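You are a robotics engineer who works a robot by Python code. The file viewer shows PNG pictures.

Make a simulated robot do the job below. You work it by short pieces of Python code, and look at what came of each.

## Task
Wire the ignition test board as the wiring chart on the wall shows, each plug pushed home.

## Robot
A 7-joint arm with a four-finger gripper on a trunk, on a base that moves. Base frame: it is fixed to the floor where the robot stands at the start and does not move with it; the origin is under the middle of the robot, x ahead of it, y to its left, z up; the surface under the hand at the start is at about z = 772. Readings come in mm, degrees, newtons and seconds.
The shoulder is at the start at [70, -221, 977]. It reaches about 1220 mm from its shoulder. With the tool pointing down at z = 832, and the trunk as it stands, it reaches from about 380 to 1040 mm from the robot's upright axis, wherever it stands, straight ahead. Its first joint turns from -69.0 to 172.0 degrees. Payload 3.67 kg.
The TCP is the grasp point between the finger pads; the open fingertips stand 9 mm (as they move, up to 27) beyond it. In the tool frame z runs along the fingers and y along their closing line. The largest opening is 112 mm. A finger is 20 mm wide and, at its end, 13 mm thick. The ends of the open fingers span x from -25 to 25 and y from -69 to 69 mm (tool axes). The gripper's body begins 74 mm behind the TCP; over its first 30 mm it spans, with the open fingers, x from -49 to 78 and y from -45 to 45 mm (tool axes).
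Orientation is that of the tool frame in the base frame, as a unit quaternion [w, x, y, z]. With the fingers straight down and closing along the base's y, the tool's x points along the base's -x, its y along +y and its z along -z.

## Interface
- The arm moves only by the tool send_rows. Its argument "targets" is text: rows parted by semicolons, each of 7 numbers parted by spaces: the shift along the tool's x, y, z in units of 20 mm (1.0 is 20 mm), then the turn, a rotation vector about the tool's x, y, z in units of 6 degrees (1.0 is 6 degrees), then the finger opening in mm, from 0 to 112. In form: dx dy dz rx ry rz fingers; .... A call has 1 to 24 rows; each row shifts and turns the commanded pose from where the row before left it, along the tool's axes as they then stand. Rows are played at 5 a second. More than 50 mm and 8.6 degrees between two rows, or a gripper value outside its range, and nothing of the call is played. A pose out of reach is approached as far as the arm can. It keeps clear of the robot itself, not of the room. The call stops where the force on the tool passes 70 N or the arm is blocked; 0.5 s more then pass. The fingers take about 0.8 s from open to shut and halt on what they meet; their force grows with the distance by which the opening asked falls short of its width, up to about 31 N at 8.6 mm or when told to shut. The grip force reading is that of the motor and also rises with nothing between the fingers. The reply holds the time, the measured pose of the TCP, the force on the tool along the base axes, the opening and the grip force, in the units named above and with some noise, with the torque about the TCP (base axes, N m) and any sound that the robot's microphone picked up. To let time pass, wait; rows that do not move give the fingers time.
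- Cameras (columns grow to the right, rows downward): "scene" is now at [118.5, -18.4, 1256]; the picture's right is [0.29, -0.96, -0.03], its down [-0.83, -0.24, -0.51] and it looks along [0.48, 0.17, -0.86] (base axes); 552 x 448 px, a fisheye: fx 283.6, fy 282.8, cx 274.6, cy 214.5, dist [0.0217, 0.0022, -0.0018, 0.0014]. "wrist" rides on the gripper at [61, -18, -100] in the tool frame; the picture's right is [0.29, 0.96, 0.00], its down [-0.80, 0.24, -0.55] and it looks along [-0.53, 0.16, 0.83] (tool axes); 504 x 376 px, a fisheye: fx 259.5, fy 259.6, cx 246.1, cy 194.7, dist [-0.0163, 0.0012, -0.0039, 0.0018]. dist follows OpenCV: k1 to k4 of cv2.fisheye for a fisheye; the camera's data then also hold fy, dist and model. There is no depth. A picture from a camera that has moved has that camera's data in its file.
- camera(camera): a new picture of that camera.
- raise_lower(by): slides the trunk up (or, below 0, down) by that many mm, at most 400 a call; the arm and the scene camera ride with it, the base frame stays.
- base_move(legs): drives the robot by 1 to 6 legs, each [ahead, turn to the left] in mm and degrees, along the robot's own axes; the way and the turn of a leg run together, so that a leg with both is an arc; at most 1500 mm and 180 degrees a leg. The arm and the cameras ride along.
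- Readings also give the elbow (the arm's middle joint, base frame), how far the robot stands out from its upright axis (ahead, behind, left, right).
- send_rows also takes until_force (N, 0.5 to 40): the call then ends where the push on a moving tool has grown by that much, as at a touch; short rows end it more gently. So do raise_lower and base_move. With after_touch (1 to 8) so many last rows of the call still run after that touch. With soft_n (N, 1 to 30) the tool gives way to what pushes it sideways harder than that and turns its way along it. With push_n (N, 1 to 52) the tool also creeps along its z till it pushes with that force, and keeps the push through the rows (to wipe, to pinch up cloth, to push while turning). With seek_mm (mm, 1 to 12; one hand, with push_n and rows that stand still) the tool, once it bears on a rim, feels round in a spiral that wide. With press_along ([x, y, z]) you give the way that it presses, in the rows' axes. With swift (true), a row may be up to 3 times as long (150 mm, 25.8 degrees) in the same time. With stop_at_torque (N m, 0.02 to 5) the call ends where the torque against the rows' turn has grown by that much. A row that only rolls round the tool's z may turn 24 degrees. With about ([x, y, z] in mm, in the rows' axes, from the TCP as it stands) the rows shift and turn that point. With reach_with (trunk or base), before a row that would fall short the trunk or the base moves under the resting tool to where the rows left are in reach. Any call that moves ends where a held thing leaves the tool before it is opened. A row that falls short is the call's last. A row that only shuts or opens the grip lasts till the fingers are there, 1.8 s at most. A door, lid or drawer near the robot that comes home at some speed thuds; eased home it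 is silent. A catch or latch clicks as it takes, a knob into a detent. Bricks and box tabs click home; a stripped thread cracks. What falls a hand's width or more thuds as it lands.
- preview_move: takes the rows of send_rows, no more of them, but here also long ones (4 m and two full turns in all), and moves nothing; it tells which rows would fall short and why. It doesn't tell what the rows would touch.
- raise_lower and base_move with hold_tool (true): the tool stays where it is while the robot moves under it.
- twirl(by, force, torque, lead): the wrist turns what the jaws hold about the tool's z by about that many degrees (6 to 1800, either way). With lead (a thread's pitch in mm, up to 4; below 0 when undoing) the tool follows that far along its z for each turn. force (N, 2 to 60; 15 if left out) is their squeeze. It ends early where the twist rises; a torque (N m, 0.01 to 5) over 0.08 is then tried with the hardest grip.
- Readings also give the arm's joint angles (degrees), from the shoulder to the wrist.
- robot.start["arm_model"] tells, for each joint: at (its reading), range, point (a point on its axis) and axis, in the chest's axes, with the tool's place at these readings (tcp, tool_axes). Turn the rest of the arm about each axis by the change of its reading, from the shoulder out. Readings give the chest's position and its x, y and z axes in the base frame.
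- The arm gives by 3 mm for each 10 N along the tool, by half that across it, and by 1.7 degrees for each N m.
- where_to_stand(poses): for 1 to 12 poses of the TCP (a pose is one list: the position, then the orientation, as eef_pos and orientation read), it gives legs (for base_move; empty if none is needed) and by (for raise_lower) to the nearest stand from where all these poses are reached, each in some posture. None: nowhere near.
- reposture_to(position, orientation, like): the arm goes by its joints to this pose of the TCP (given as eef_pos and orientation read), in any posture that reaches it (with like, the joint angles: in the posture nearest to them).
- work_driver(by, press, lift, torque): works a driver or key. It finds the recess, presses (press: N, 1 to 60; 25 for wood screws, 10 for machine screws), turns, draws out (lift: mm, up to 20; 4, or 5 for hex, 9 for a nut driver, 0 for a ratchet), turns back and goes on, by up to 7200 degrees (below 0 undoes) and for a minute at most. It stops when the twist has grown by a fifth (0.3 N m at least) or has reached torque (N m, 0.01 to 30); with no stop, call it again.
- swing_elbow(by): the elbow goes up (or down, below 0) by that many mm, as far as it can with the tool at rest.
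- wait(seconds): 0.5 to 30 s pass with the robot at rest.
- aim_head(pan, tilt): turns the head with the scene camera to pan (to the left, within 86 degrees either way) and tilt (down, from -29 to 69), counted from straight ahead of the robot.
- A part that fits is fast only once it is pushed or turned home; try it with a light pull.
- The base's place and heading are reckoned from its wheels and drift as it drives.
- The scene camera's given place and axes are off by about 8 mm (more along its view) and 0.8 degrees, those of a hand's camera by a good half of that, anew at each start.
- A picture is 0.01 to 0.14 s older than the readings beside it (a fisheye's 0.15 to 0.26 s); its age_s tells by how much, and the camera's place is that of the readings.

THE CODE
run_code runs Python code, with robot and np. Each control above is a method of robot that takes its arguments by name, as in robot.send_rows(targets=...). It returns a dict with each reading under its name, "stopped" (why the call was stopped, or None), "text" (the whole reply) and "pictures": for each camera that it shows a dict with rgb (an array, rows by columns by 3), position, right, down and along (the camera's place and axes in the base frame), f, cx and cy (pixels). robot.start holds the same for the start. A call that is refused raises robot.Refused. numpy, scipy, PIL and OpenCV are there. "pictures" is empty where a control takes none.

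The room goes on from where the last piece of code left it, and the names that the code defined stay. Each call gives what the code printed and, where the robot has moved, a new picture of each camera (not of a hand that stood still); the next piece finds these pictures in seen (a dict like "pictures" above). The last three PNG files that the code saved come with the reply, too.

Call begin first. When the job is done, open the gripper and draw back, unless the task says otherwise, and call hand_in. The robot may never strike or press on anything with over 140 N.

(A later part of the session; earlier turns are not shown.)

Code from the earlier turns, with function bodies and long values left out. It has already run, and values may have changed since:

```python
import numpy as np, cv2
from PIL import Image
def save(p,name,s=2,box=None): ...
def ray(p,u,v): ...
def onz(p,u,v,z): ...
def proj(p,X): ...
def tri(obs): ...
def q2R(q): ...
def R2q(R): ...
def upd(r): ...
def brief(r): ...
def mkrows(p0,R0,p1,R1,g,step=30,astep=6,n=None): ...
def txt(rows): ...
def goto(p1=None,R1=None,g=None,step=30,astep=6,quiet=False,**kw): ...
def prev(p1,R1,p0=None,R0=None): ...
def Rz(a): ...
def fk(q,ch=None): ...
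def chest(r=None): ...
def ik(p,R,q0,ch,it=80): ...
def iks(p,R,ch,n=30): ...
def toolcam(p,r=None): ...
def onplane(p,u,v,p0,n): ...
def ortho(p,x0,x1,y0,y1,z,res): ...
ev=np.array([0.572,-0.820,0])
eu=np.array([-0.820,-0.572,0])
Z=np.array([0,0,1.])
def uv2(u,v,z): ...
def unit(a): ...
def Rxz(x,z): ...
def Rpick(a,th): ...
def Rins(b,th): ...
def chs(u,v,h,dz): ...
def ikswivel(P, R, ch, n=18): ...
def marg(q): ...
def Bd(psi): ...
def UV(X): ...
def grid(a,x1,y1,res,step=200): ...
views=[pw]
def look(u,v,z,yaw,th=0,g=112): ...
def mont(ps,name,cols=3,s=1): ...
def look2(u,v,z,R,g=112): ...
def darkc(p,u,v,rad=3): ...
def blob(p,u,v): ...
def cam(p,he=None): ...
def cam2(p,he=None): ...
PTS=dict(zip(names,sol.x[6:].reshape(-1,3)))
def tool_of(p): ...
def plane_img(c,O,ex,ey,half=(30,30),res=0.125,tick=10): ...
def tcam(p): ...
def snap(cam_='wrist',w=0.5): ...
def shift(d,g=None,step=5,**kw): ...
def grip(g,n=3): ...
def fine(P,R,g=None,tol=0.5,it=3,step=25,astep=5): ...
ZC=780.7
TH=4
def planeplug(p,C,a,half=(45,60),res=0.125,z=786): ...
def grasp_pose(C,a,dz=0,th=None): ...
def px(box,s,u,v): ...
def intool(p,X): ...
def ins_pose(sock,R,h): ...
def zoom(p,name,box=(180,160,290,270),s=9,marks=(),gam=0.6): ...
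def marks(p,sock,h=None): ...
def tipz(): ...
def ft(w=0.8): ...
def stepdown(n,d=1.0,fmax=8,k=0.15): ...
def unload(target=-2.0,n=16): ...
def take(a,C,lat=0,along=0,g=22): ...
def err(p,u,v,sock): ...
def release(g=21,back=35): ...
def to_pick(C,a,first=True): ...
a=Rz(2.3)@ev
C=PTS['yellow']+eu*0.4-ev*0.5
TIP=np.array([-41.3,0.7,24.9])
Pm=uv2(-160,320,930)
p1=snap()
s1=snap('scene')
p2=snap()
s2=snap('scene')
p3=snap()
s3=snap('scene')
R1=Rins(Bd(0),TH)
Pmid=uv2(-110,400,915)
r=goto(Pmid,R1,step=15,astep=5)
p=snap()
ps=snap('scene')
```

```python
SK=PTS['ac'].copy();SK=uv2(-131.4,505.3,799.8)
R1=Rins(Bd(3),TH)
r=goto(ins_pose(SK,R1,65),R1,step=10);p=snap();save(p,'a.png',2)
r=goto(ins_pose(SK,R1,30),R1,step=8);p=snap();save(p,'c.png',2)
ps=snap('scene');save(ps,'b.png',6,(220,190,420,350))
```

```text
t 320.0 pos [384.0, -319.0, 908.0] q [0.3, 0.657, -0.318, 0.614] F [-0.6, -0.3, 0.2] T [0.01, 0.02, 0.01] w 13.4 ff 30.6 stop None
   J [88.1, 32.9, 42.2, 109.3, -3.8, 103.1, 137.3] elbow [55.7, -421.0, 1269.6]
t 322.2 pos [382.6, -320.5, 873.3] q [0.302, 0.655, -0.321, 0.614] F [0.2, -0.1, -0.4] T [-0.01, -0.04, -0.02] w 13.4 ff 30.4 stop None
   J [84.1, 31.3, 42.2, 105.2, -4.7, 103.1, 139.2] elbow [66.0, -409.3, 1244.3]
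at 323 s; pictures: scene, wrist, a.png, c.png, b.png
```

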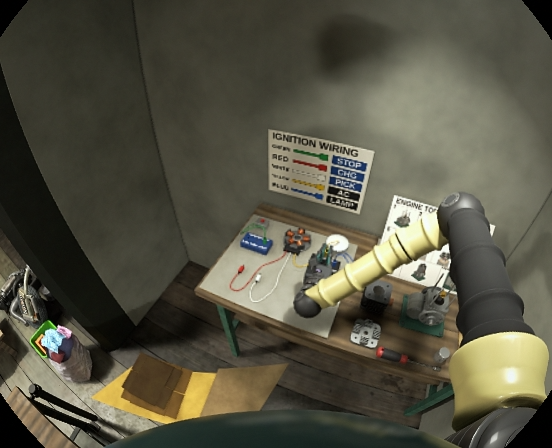

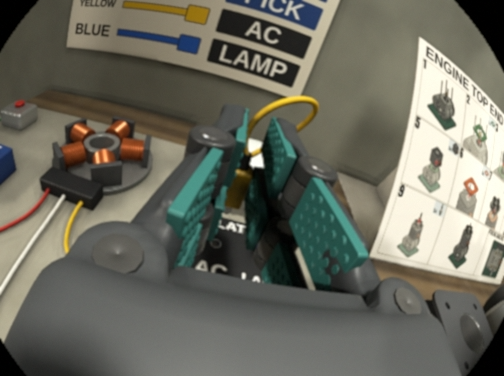

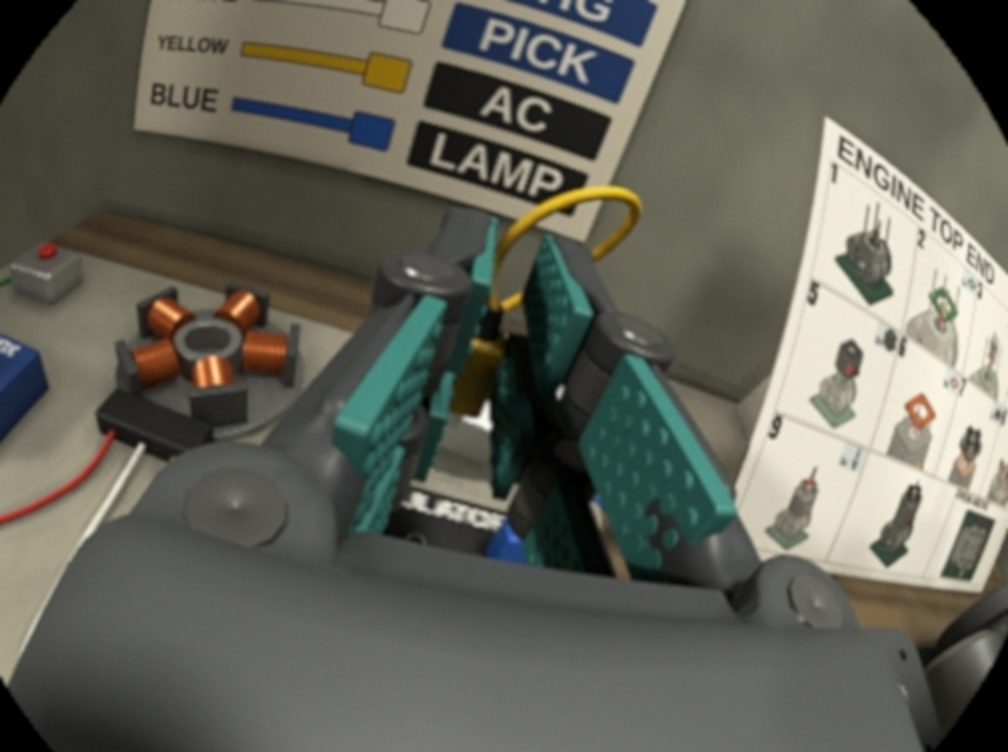

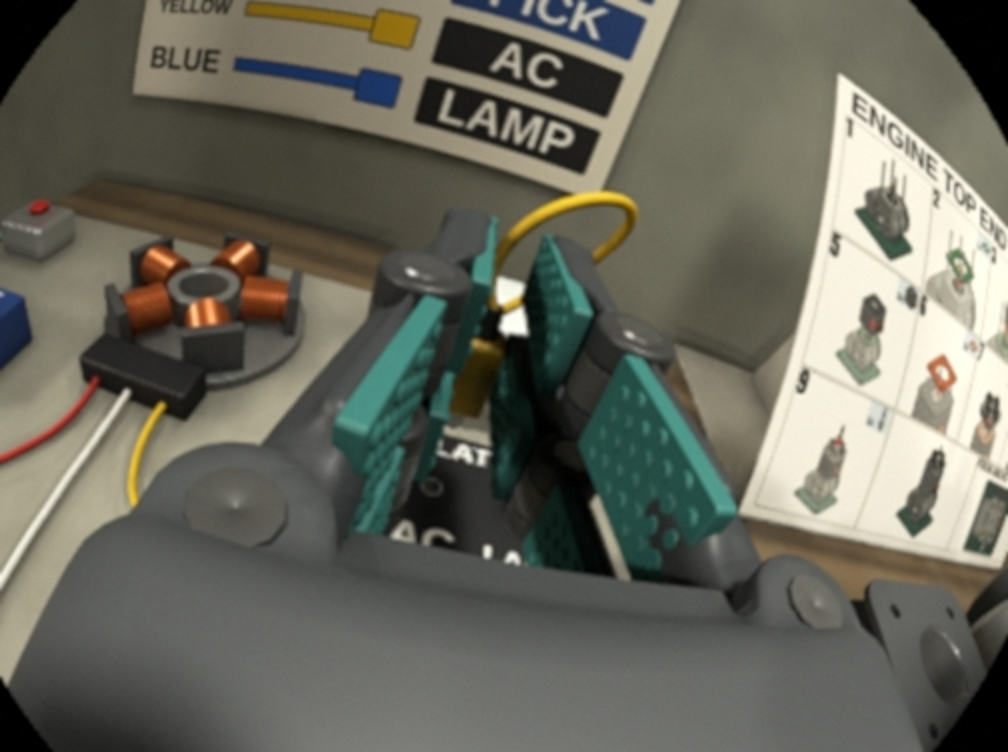

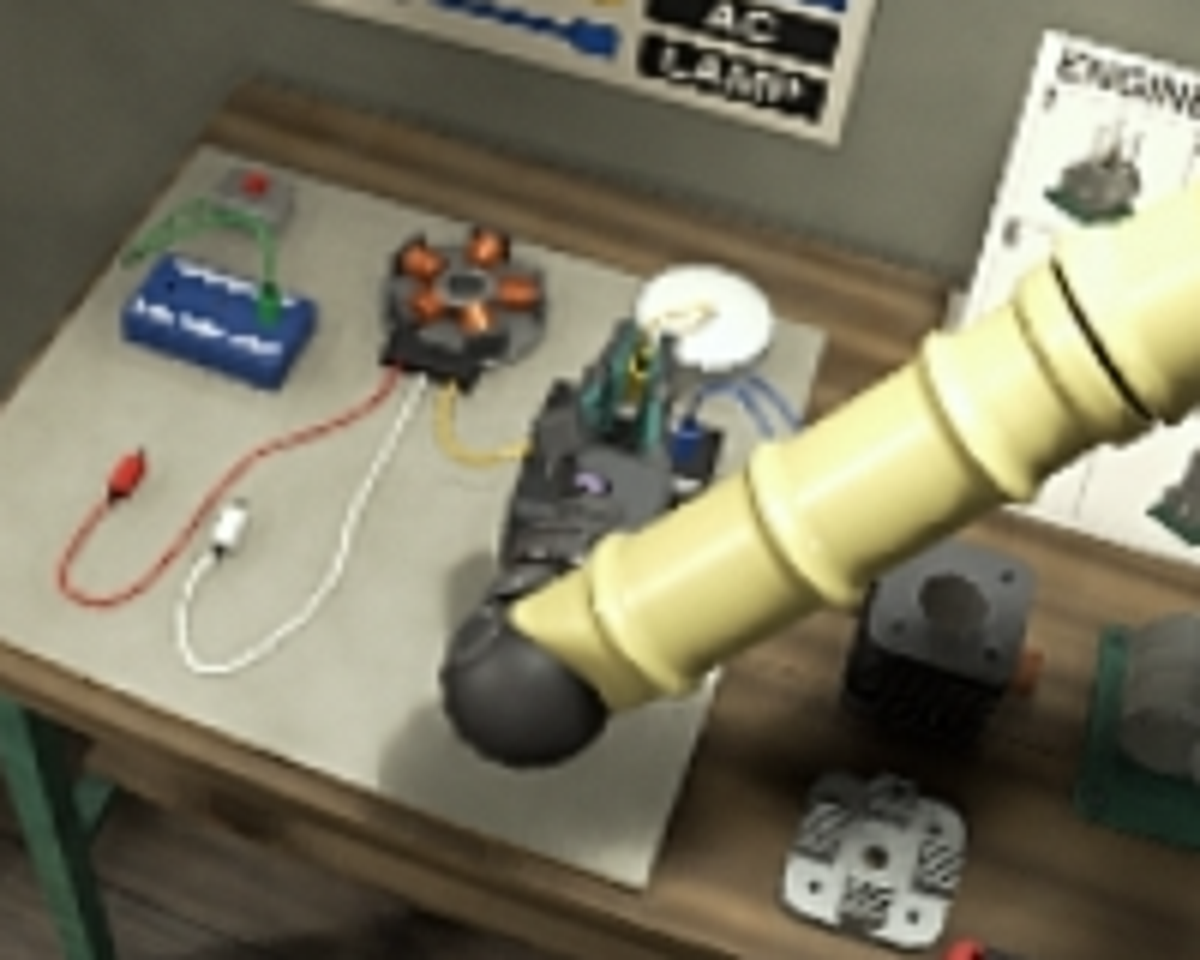

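```python
r=goto(ins_pose(SK,R1,7),R1,step=2,until_force=5);p=snap();print(UV(tipz()),p['F'])
zoom(p,'a.png',marks=marks(p,SK),gam=0.5)
```

```text
t 326.4 pos [383.0, -318.6, 848.3] q [0.298, 0.66, -0.318, 0.612] F [-1.6, -0.6, -0.7] T [0.01, 0.01, 0.03] w 13.4 ff 30.8 stop None
   J [82.1, 30.6, 42.0, 103.0, -5.4, 102.0, 140.2] elbow [69.1, -405.0, 1228.8]
[-130.4  505.   805.1] [-0.3 -0.3  0.4]
at 327 s; pictures: scene, wrist, a.png
```

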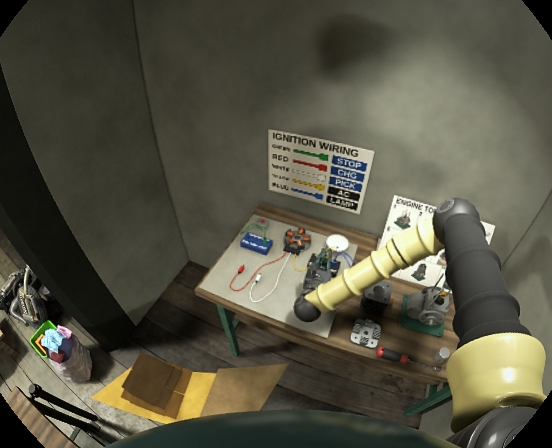

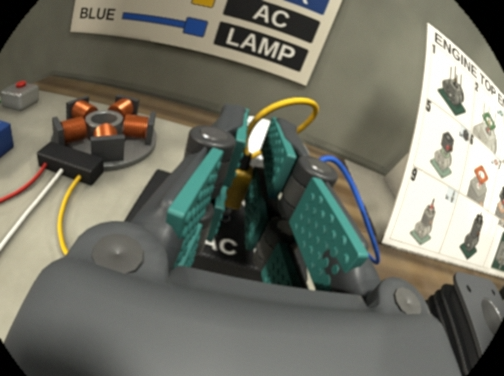

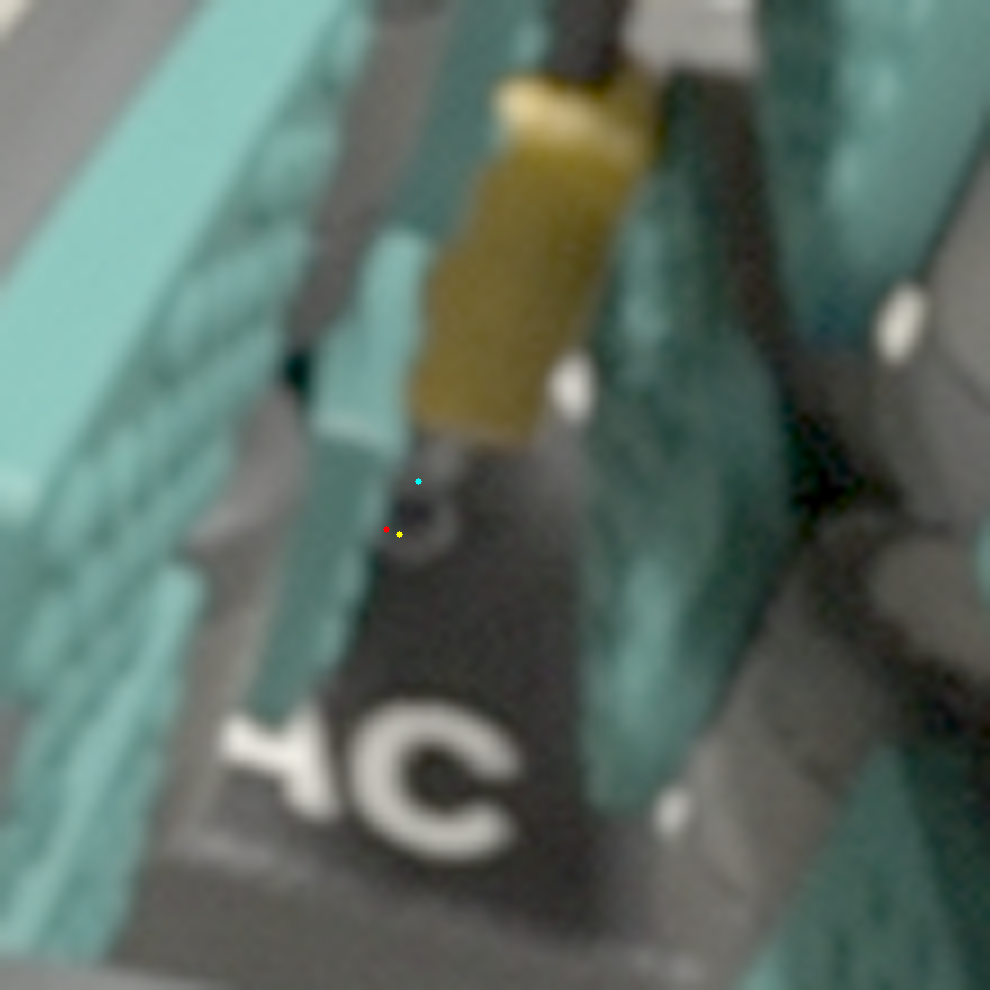

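```python
d=err(p,413,517,SK)
shift(-2.5*Z+d*0.5,step=1.5);p=snap();print(UV(tipz()),p['F']);zoom(p,'a.png',marks=marks(p,SK),gam=0.5)
stepdown(7,fmax=5)
p=snap();zoom(p,'b.png',marks=marks(p,SK),gam=0.5)
```

```text
socket - tip [ 0.7  2.1 -5.3]
[-131.6  505.9  803.6] [0.5 0.  0. ]
0 tip [-131.7  504.   801.1] Fuvz [ 1.1 -0.9  0.1] Tuvz [ 0.02  0.03 -0.01] 13.4 [] 
1 tip [-131.3  504.   800.6] Fuvz [ 2.  -8.7  4.1] Tuvz [-0.29 -0.04 -0.04] 13.4 [] 
2 tip [-130.3  503.7  800.1] Fuvz [-1.1 -0.9  1.8] Tuvz [0.02 0.07 0.02] 13.4 [] 
3 tip [-131.3  503.7  799. ] Fuvz [ 0.  -1.   3.1] Tuvz [0.06 0.   0.01] 13.4 [] 
4 tip [-131.8  502.2  797.5] Fuvz [-0.5 -0.2  3. ] Tuvz [0.09 0.09 0.01] 13.4 [] 
5 tip [-131.6  503.7  798.2] Fuvz [0.  0.2 4.6] Tuvz [0.06 0.   0.01] 13.4 [] 
6 tip [-130.9  504.4  797.1] Fuvz [-0.3 -0.2  5.3] Tuvz [ 0.13 -0.02  0.03] 13.4 []
at 336 s; pictures: scene, wrist, a.png, b.png
```

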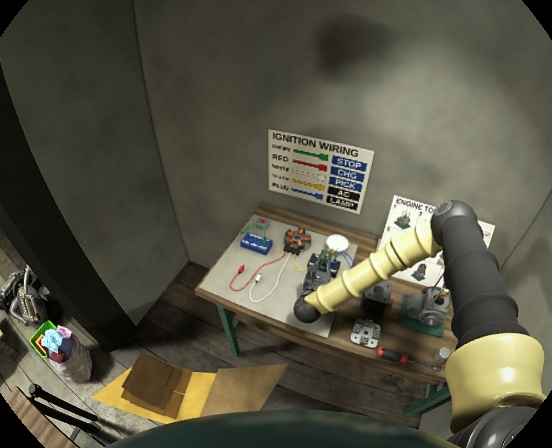

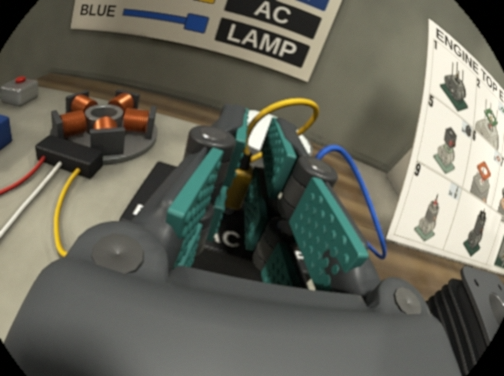

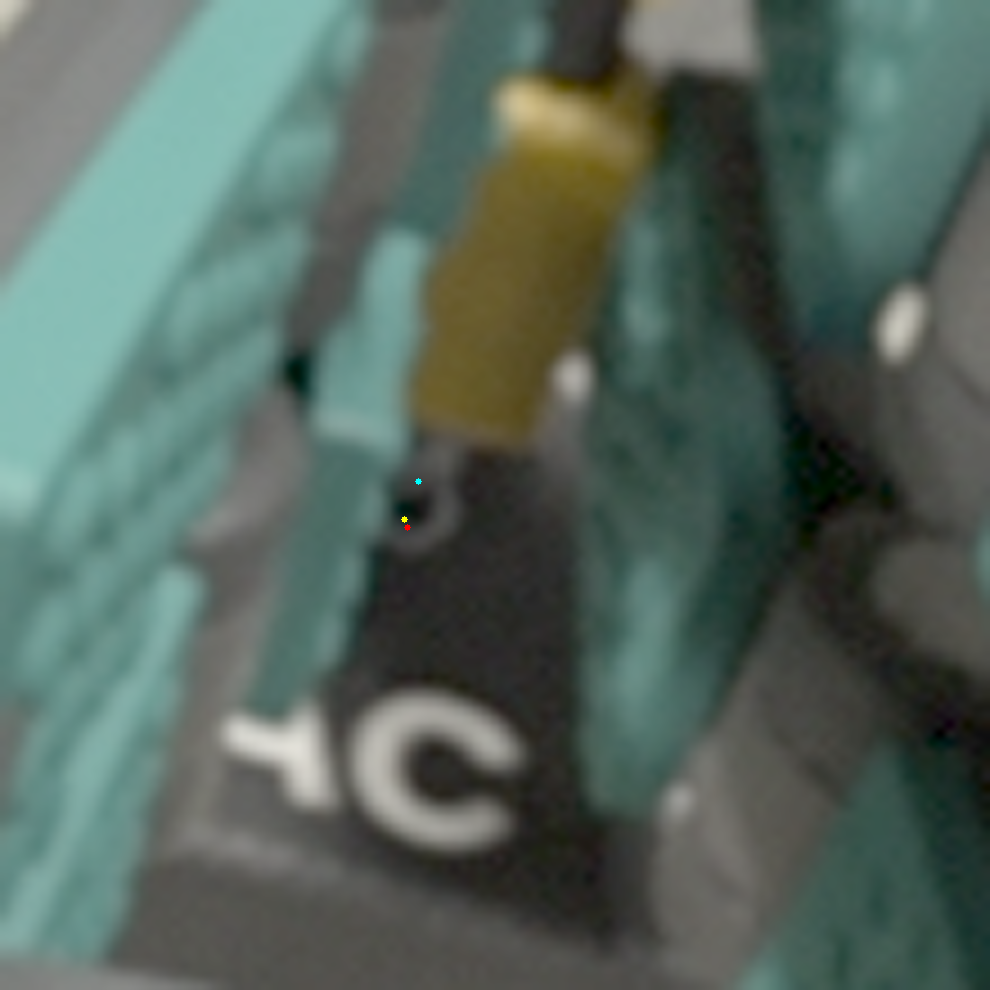

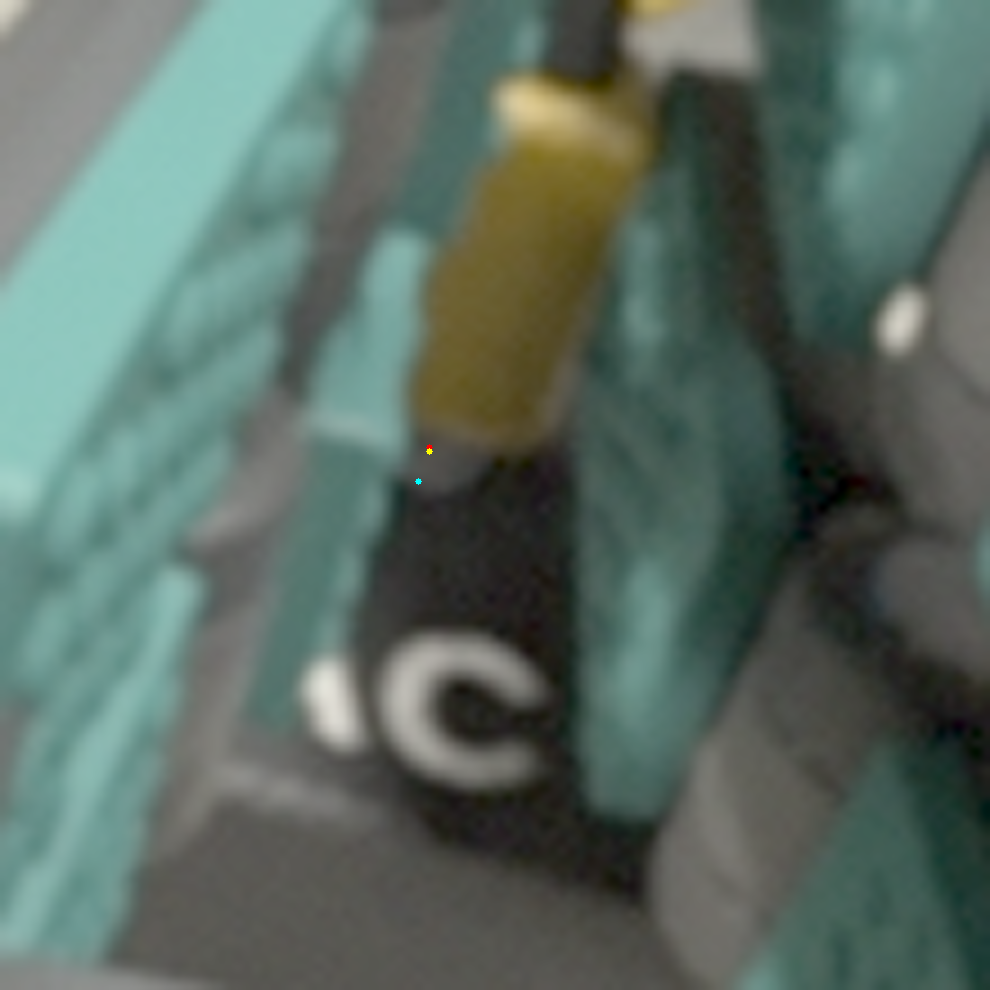

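```python
stepdown(16,fmax=18)
p=snap();zoom(p,'a.png',marks=marks(p,SK),gam=0.5)
```

```text
0 tip [-130.9  504.2  797. ] Fuvz [-0.6 -0.   6.8] Tuvz [ 0.13 -0.01  0.03] 13.4 [] 
1 tip [-131.3  504.   796.5] Fuvz [ 1.  -0.5  7.4] Tuvz [ 0.16 -0.03  0.  ] 13.4 [] 
2 tip [-131.2  504.   796.1] Fuvz [ 1.  -0.9  9.4] Tuvz [ 0.15 -0.02  0.  ] 13.4 [] 
3 tip [-131.2  503.9  795.3] Fuvz [ 0.6 -0.7 11.1] Tuvz [ 0.23 -0.02 -0.05] 13.4 [] 
4 tip [-131.1  502.3  793.1] Fuvz [ 0.7 -1.   8.6] Tuvz [ 0.19 -0.02  0.  ] 13.4 [] 
5 tip [-131.1  504.   791.7] Fuvz [-0.7 -0.8  8.8] Tuvz [0.17 0.   0.02] 13.4 ['heard: snap'] 
6 tip [-131.4  504.5  790.6] Fuvz [ 0.3 -1.5  9.6] Tuvz [0.21 0.   0.  ] 13.4 [] 
7 tip [-131.4  504.5  790.6] Fuvz [-0.8 -0.2 11.2] Tuvz [ 0.21 -0.01  0.02] 13.4 [] 
8 tip [-131.5  504.5  790.6] Fuvz [ 0.9 -1.2 12.6] Tuvz [ 0.29 -0.03 -0.03] 13.4 [] 
9 tip [-131.5  504.5  790.6] Fuvz [ 1.8 -1.1 15.9] Tuvz [ 0.39 -0.04 -0.02] 13.4 [] 
10 tip [-131.4  504.5  790.5] Fuvz [ 1.3 -1.6 18.4] Tuvz [ 0.42 -0.   -0.03] 13.4 []
at 347 s; pictures: scene, wrist, a.png
```

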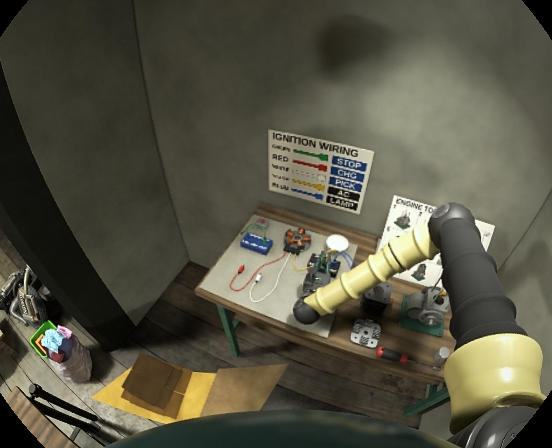

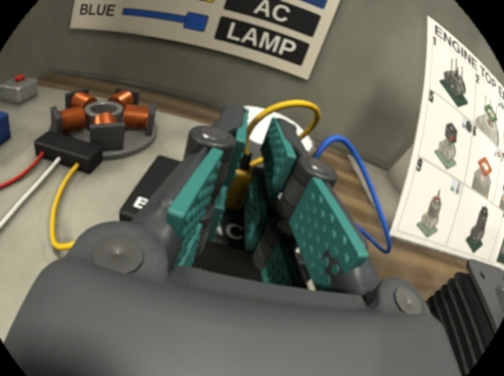

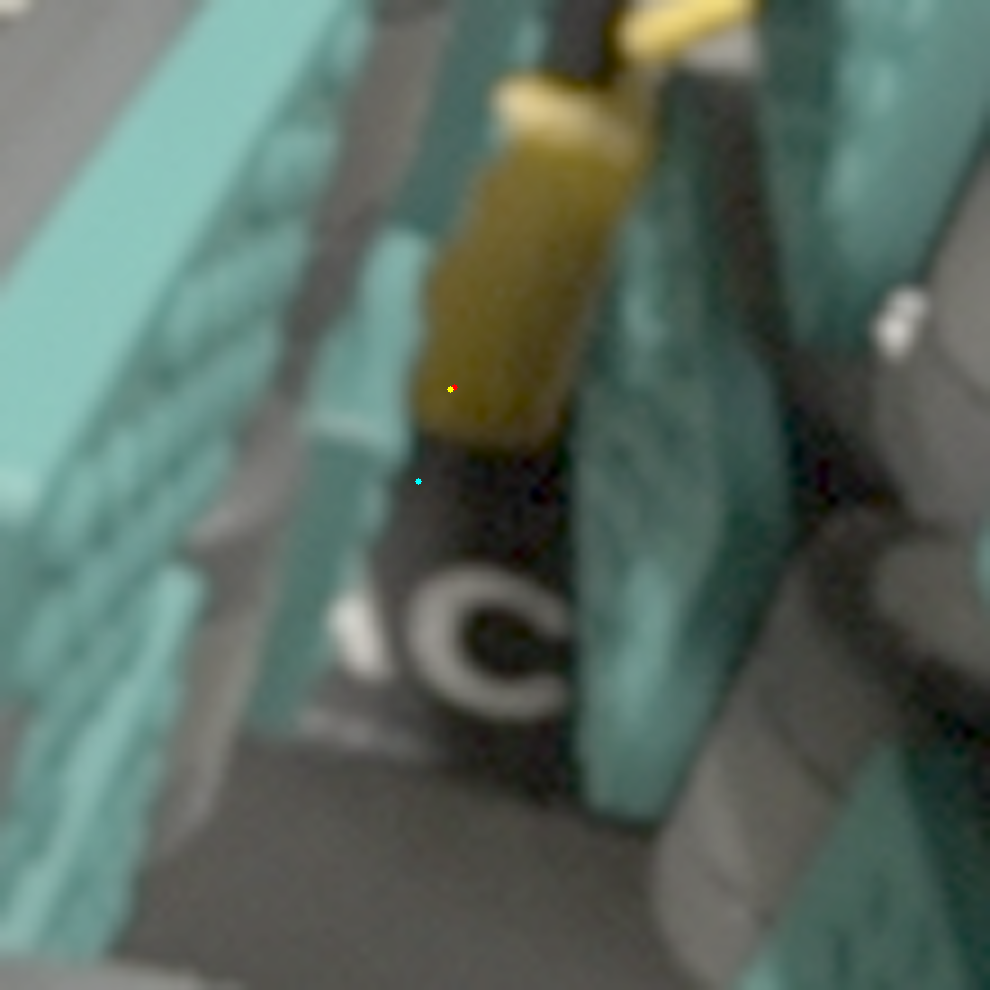

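```python
unload()
release(g=19,back=45)
p=snap();save(p,'a.png',2)
```

```text
unload [-131.4  504.5  790.5] [ 1.9 -1.1 19.3]
   unload [-131.4  504.5  790.5] [ 1.4  0.2 14. ]
   unload [-131.4  504.5  790.5] [0.1 0.4 8.1]
   unload [-131.5  504.6  790.6] [-0.   0.3  3.4]
   unload [-131.4  504.4  790.6] [-1.6 -0.9  1.3]
   unload [-131.4  504.5  790.7] [-1.4 -0.8  1.4]
   unload [-131.4  504.4  790.7] [-1.3 -0.6 -2.1]
reseat [-131.3  504.5  790.7] [-0.6 -1.4  3.4]
w 18.7 [0.1, -0.7, 1.3]
[-1.4, 0.3, 0.0] None
at 360 s; pictures: scene, wrist, a.png
```

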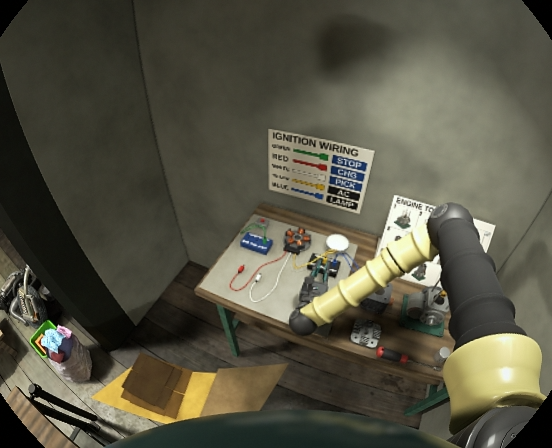

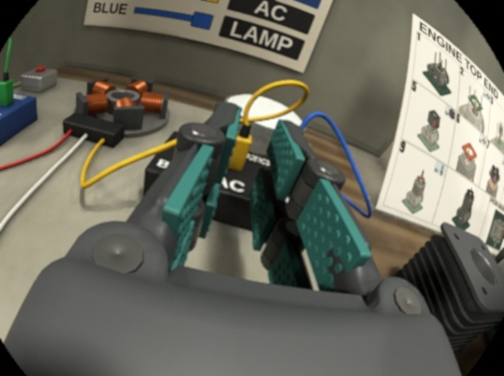

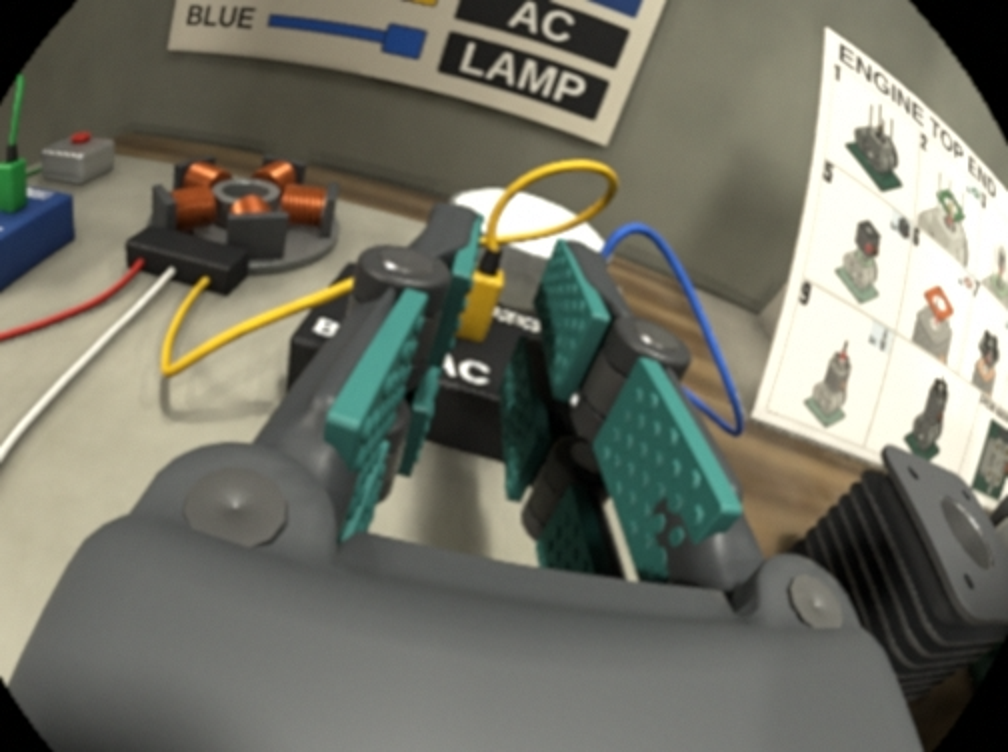

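```python
Cw,e=tri([(cam(views[5]),166,139),(cam(views[6]),163,152),(cam(views[7]),288,182),(cam(views[4]),200,24)]);print(UV(Cw),e)
C=Cw.copy();C[2]=ZC;a=ev.copy()
p=to_pick(C,a)
Image.fromarray(planeplug(p,C,a,half=(60,70),res=0.15)).save('a.png');save(p,'b.png',2)
Image.fromarray(planeplug(views[5],C,a,half=(60,70),res=0.15,z=777)).save('c.png')
```

```text
[-332.8  358.1  782.8] [array([-0.1,  0.2]), array([-0.5,  0.2]), array([-0.5, -0.5]), array([-0.3, -0.1])]
at [-331.   337.7  841.9] err [-1.8 -0.6  0.5] 0.41 F [-1.6  0.  -0.1] w 60.1 J [88.4, 21.7, 61.2, 92.3, 82.4, 61.6, -76.4]
at 371 s; pictures: scene, wrist, a.png, b.png, c.png
```

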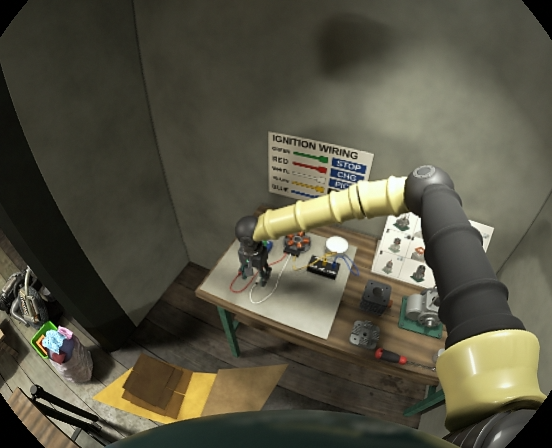

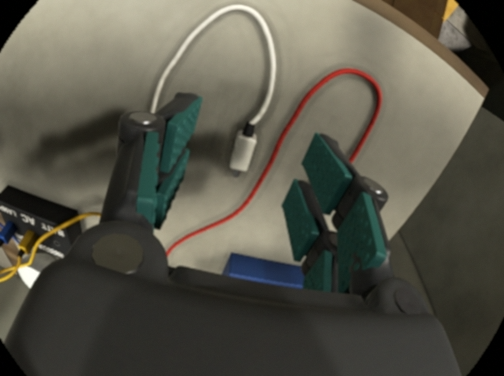

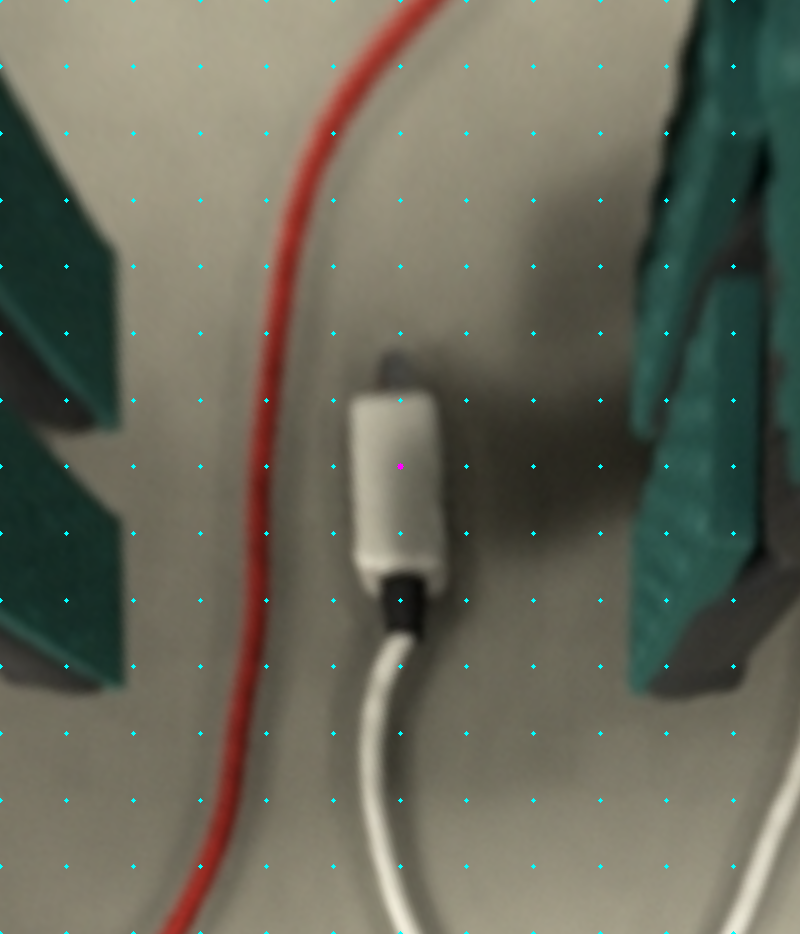

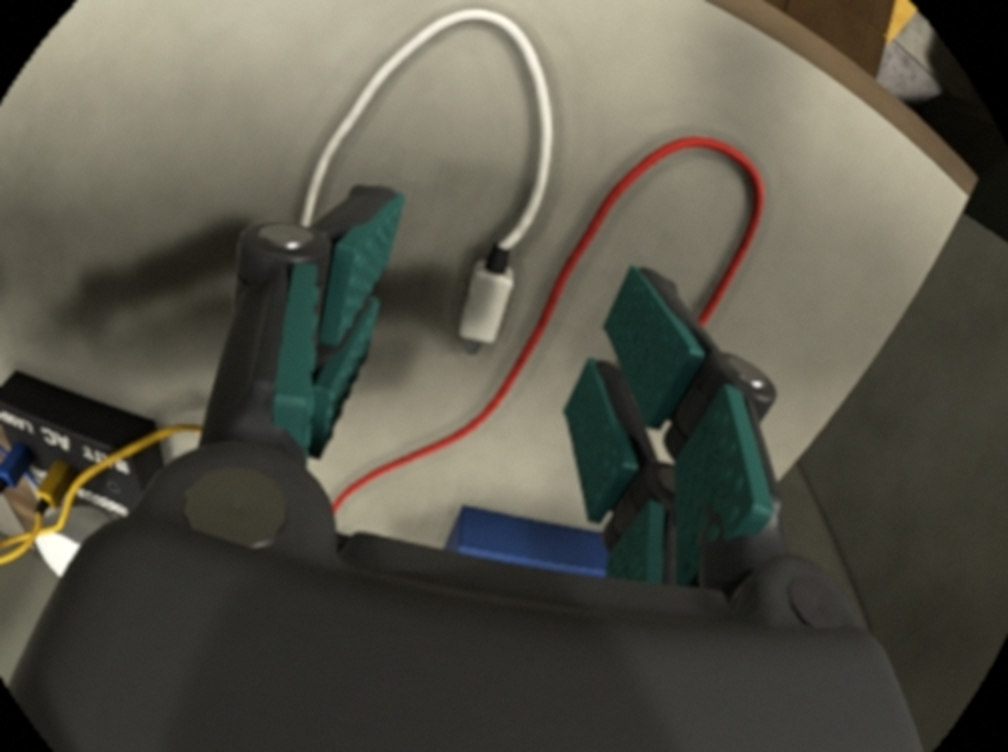

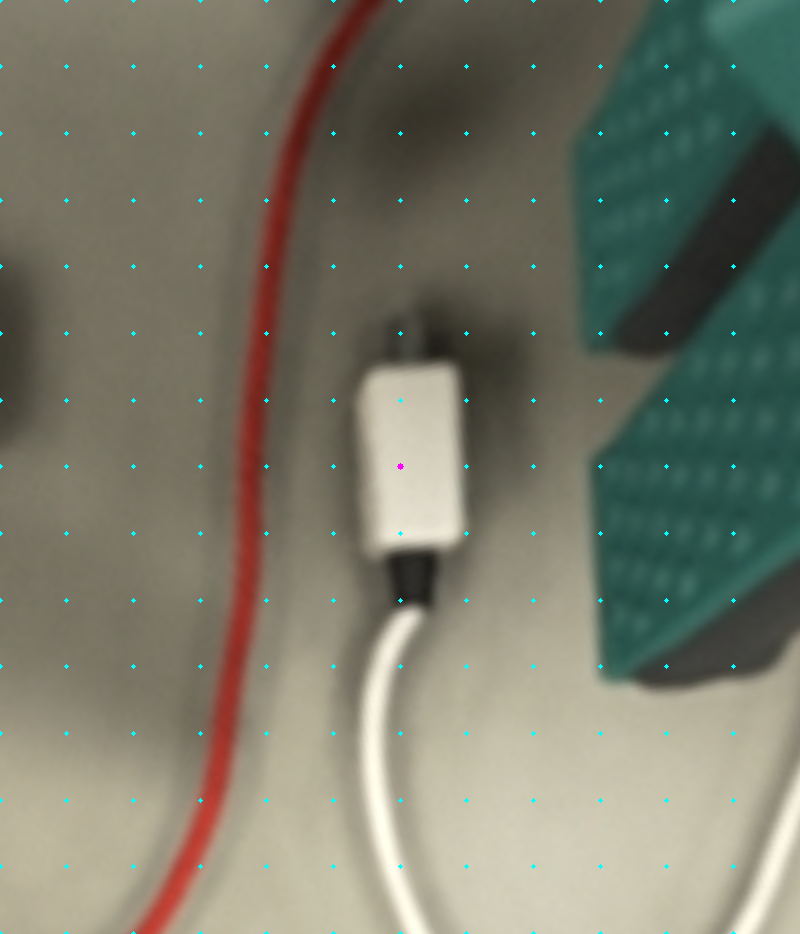

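```python
a=Rz(1.8)@ev;C=C-eu*0.2-ev*1.0
P,R=grasp_pose(C,a,12);P=P-a*1.5
p=fine(P,R,g=20,it=2,step=10)
Image.fromarray(planeplug(p,C,a)).save('a.png')
```

```text
at [-332.1  336.5  813. ] err [ 0.3 -0.7 -0.4] 0.28 F [ 0.5  0.2 -0.1] w 19.8 J [86.5, 20.7, 60.3, 90.4, 81.5, 59.8, -78.6]
at 373 s; pictures: scene, wrist, a.png
```

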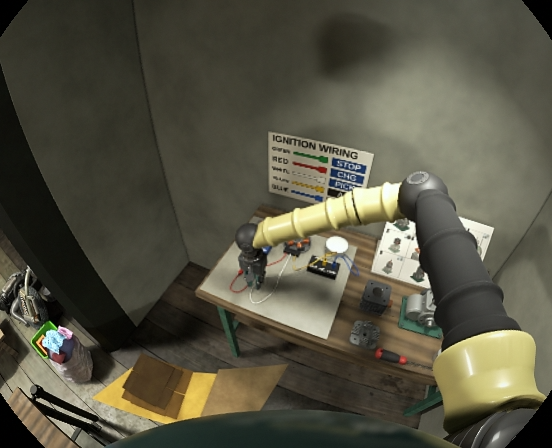

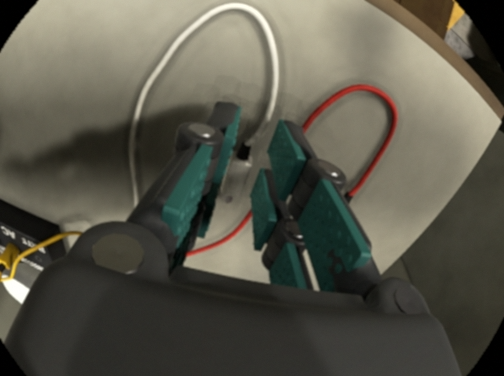

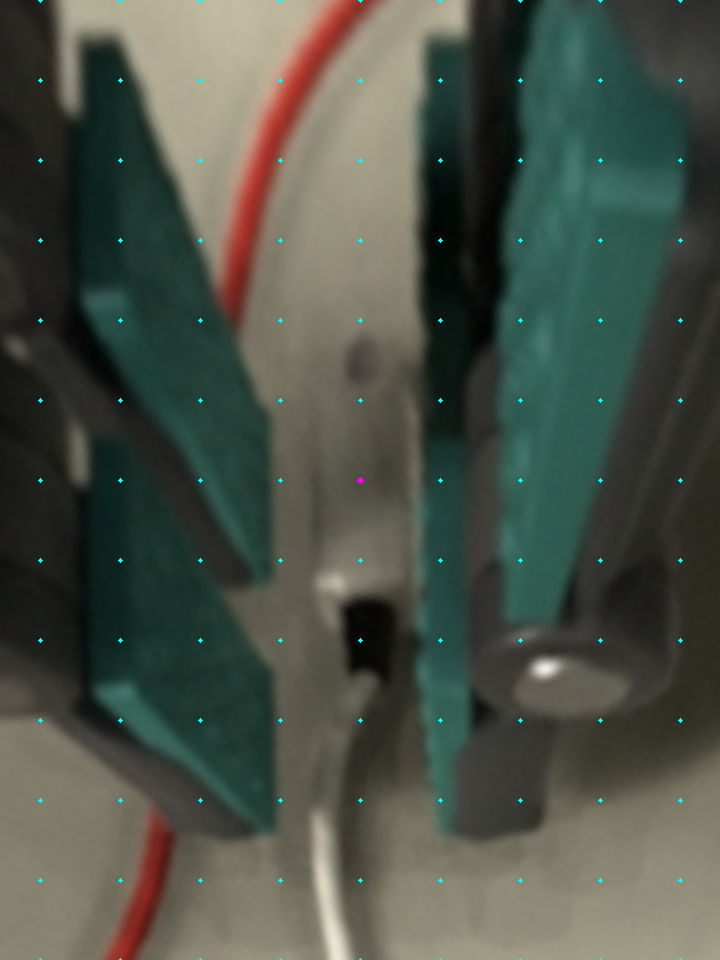

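```python
shift(np.cross(a,Z)*0.9-a*1.0-3*Z,step=1.5)
p=take(a,C,0,0,g=20)
TIP=np.array([-41.3,0.7,24.9])
zoom(p,'a.png',marks=[(proj(tcam(p),TIP),(0,255,255))],gam=0.9)
```

```text
touch [-331.8  335.7  800. ] [1.3, -0.8, 1.8] True
[-331.2  336.1  800.1] [1.  0.1 2.6]
w 13.5 30.6 [-0.2, -0.8, 0.5]
[-330.3  336.3  801.5] [-0.6  0.4 -0.4] axis [-0.998 -0.     0.066]
at 383 s; pictures: scene, wrist, a.png
```

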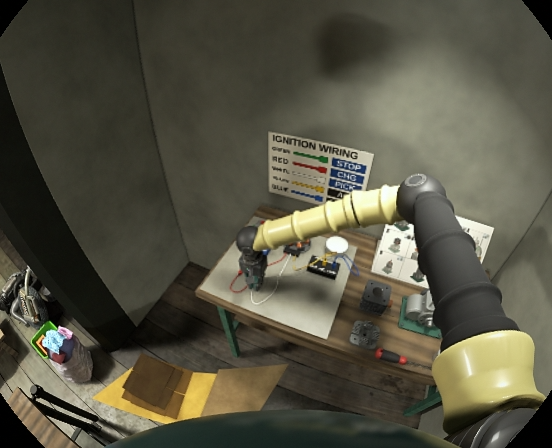

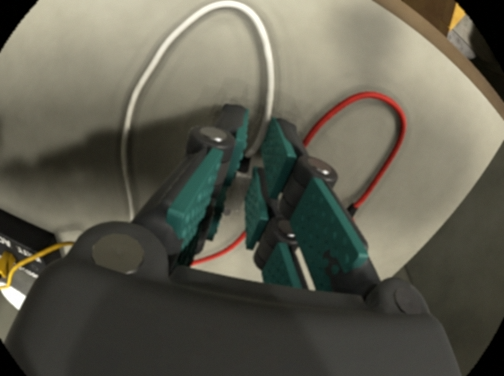

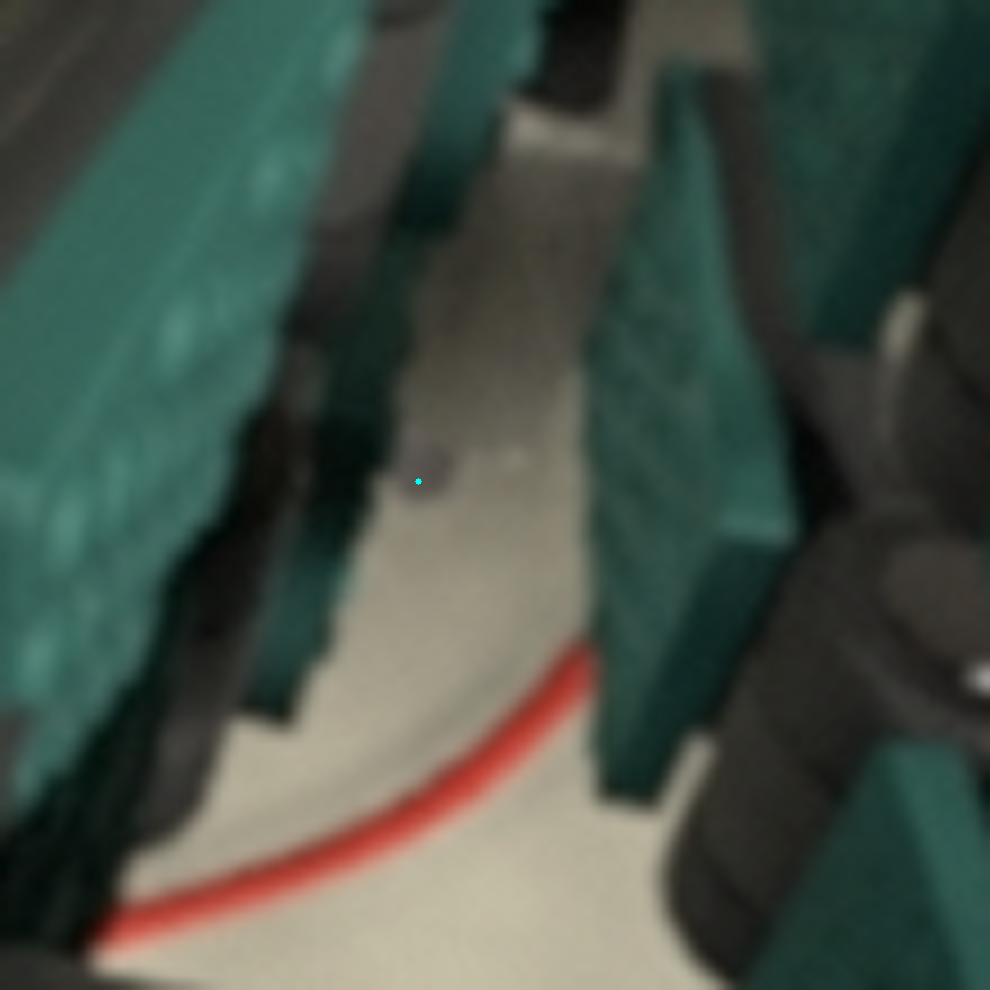

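```python
TIP=np.array([-43.5,0.6,26.0])
shift([0,0,30],step=8)
Pm=uv2(-330,325,950)
goto(Pm,None,step=15,quiet=True);p1=snap();s1=snap('scene')
goto(Pm,Rpick(Rz(-90)@ev,TH),astep=5,quiet=True);p2=snap();s2=snap('scene');print(p2['F'])
r=goto(uv2(-340,345,950),Rpick(Rz(-175)@ev,TH),astep=5);p3=snap();s3=snap('scene');print(p3['F'])
mont([p1,p2,p3],'a.png')
Image.fromarray(np.hstack([s['rgb'][190:340,190:340] for s in (s1,s2,s3)])).resize((1575,525),Image.BICUBIC).save('b.png')
```

```text
[-0.1 -0.6 -1.3]
t 396.3 pos [475.1, -88.1, 949.3] q [-0.014, 0.906, -0.422, -0.031] F [-0.2, -0.4, 0.0] T [-0.01, 0.01, 0.01] w 13.5 ff 30.7 stop None
   J [98.5, 22.6, 61.0, 92.6, 101.7, 64.2, 88.7] elbow [129.7, -352.7, 1376.5]
[ 0.   0.5 -1.1]
at 397 s; pictures: scene, wrist, a.png, b.png
```

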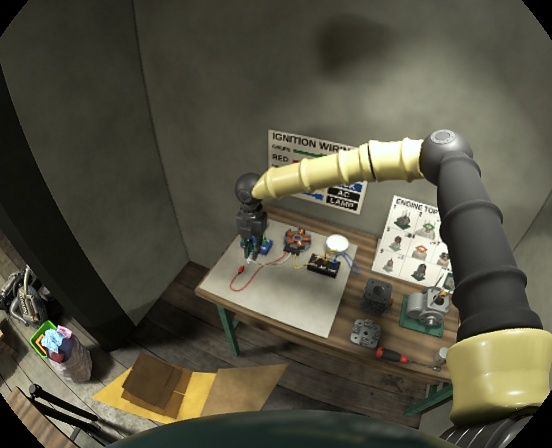

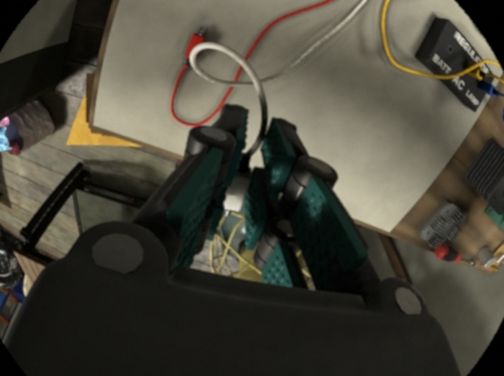

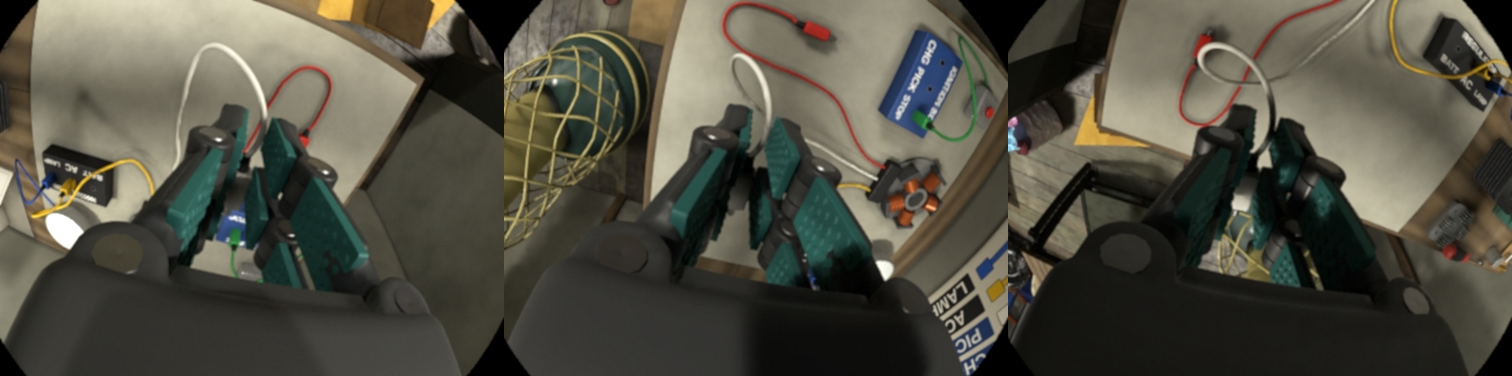

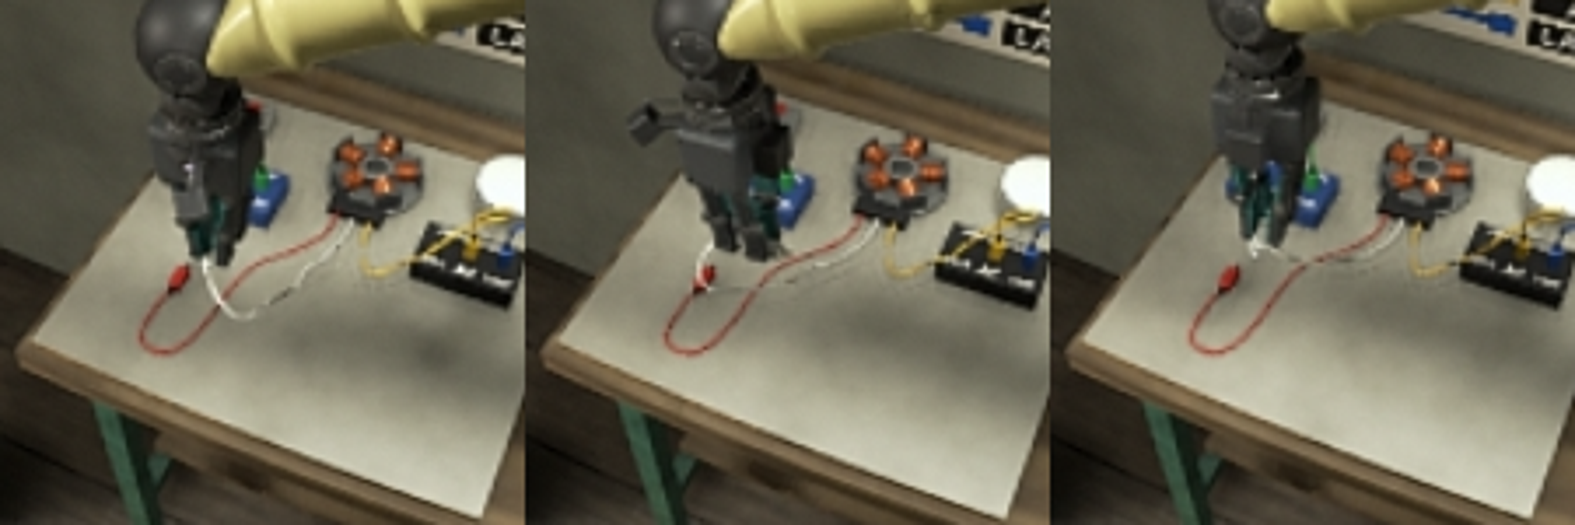

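```python
R1=Rins(Bd(2),TH);Pmid=uv2(-405,410,930)
print(prev(Pmid,R1))
r=goto(Pmid,R1,step=15,astep=5);p=snap();save(p,'a.png',2)
SK=PTS['pick'].copy()
r=goto(ins_pose(SK,R1,70),R1,step=10);p=snap();save(p,'c.png',2)
ps=snap('scene');save(ps,'b.png',6,(180,190,380,350))
```

```text
every row is in reach
t 401.4 pos [565.9, -103.6, 932.3] q [0.306, 0.654, -0.328, 0.609] F [-0.2, 0.4, -0.6] T [-0.01, 0.01, 0.05] w 13.5 ff 30.8 stop None
   J [96.9, -8.0, 31.6, 88.5, 36.0, 97.5, 150.4] elbow [264.6, -127.7, 1350.4]
t 403.8 pos [614.8, -161.0, 915.1] q [0.305, 0.654, -0.328, 0.609] F [-0.1, -0.1, -1.0] T [0.03, -0.01, -0.02] w 13.5 ff 31.0 stop None
   J [93.9, -6.5, 29.1, 79.1, 33.4, 89.8, 148.1] elbow [263.6, -144.3, 1327.3]
at 405 s; pictures: scene, wrist, a.png, c.png, b.png
```

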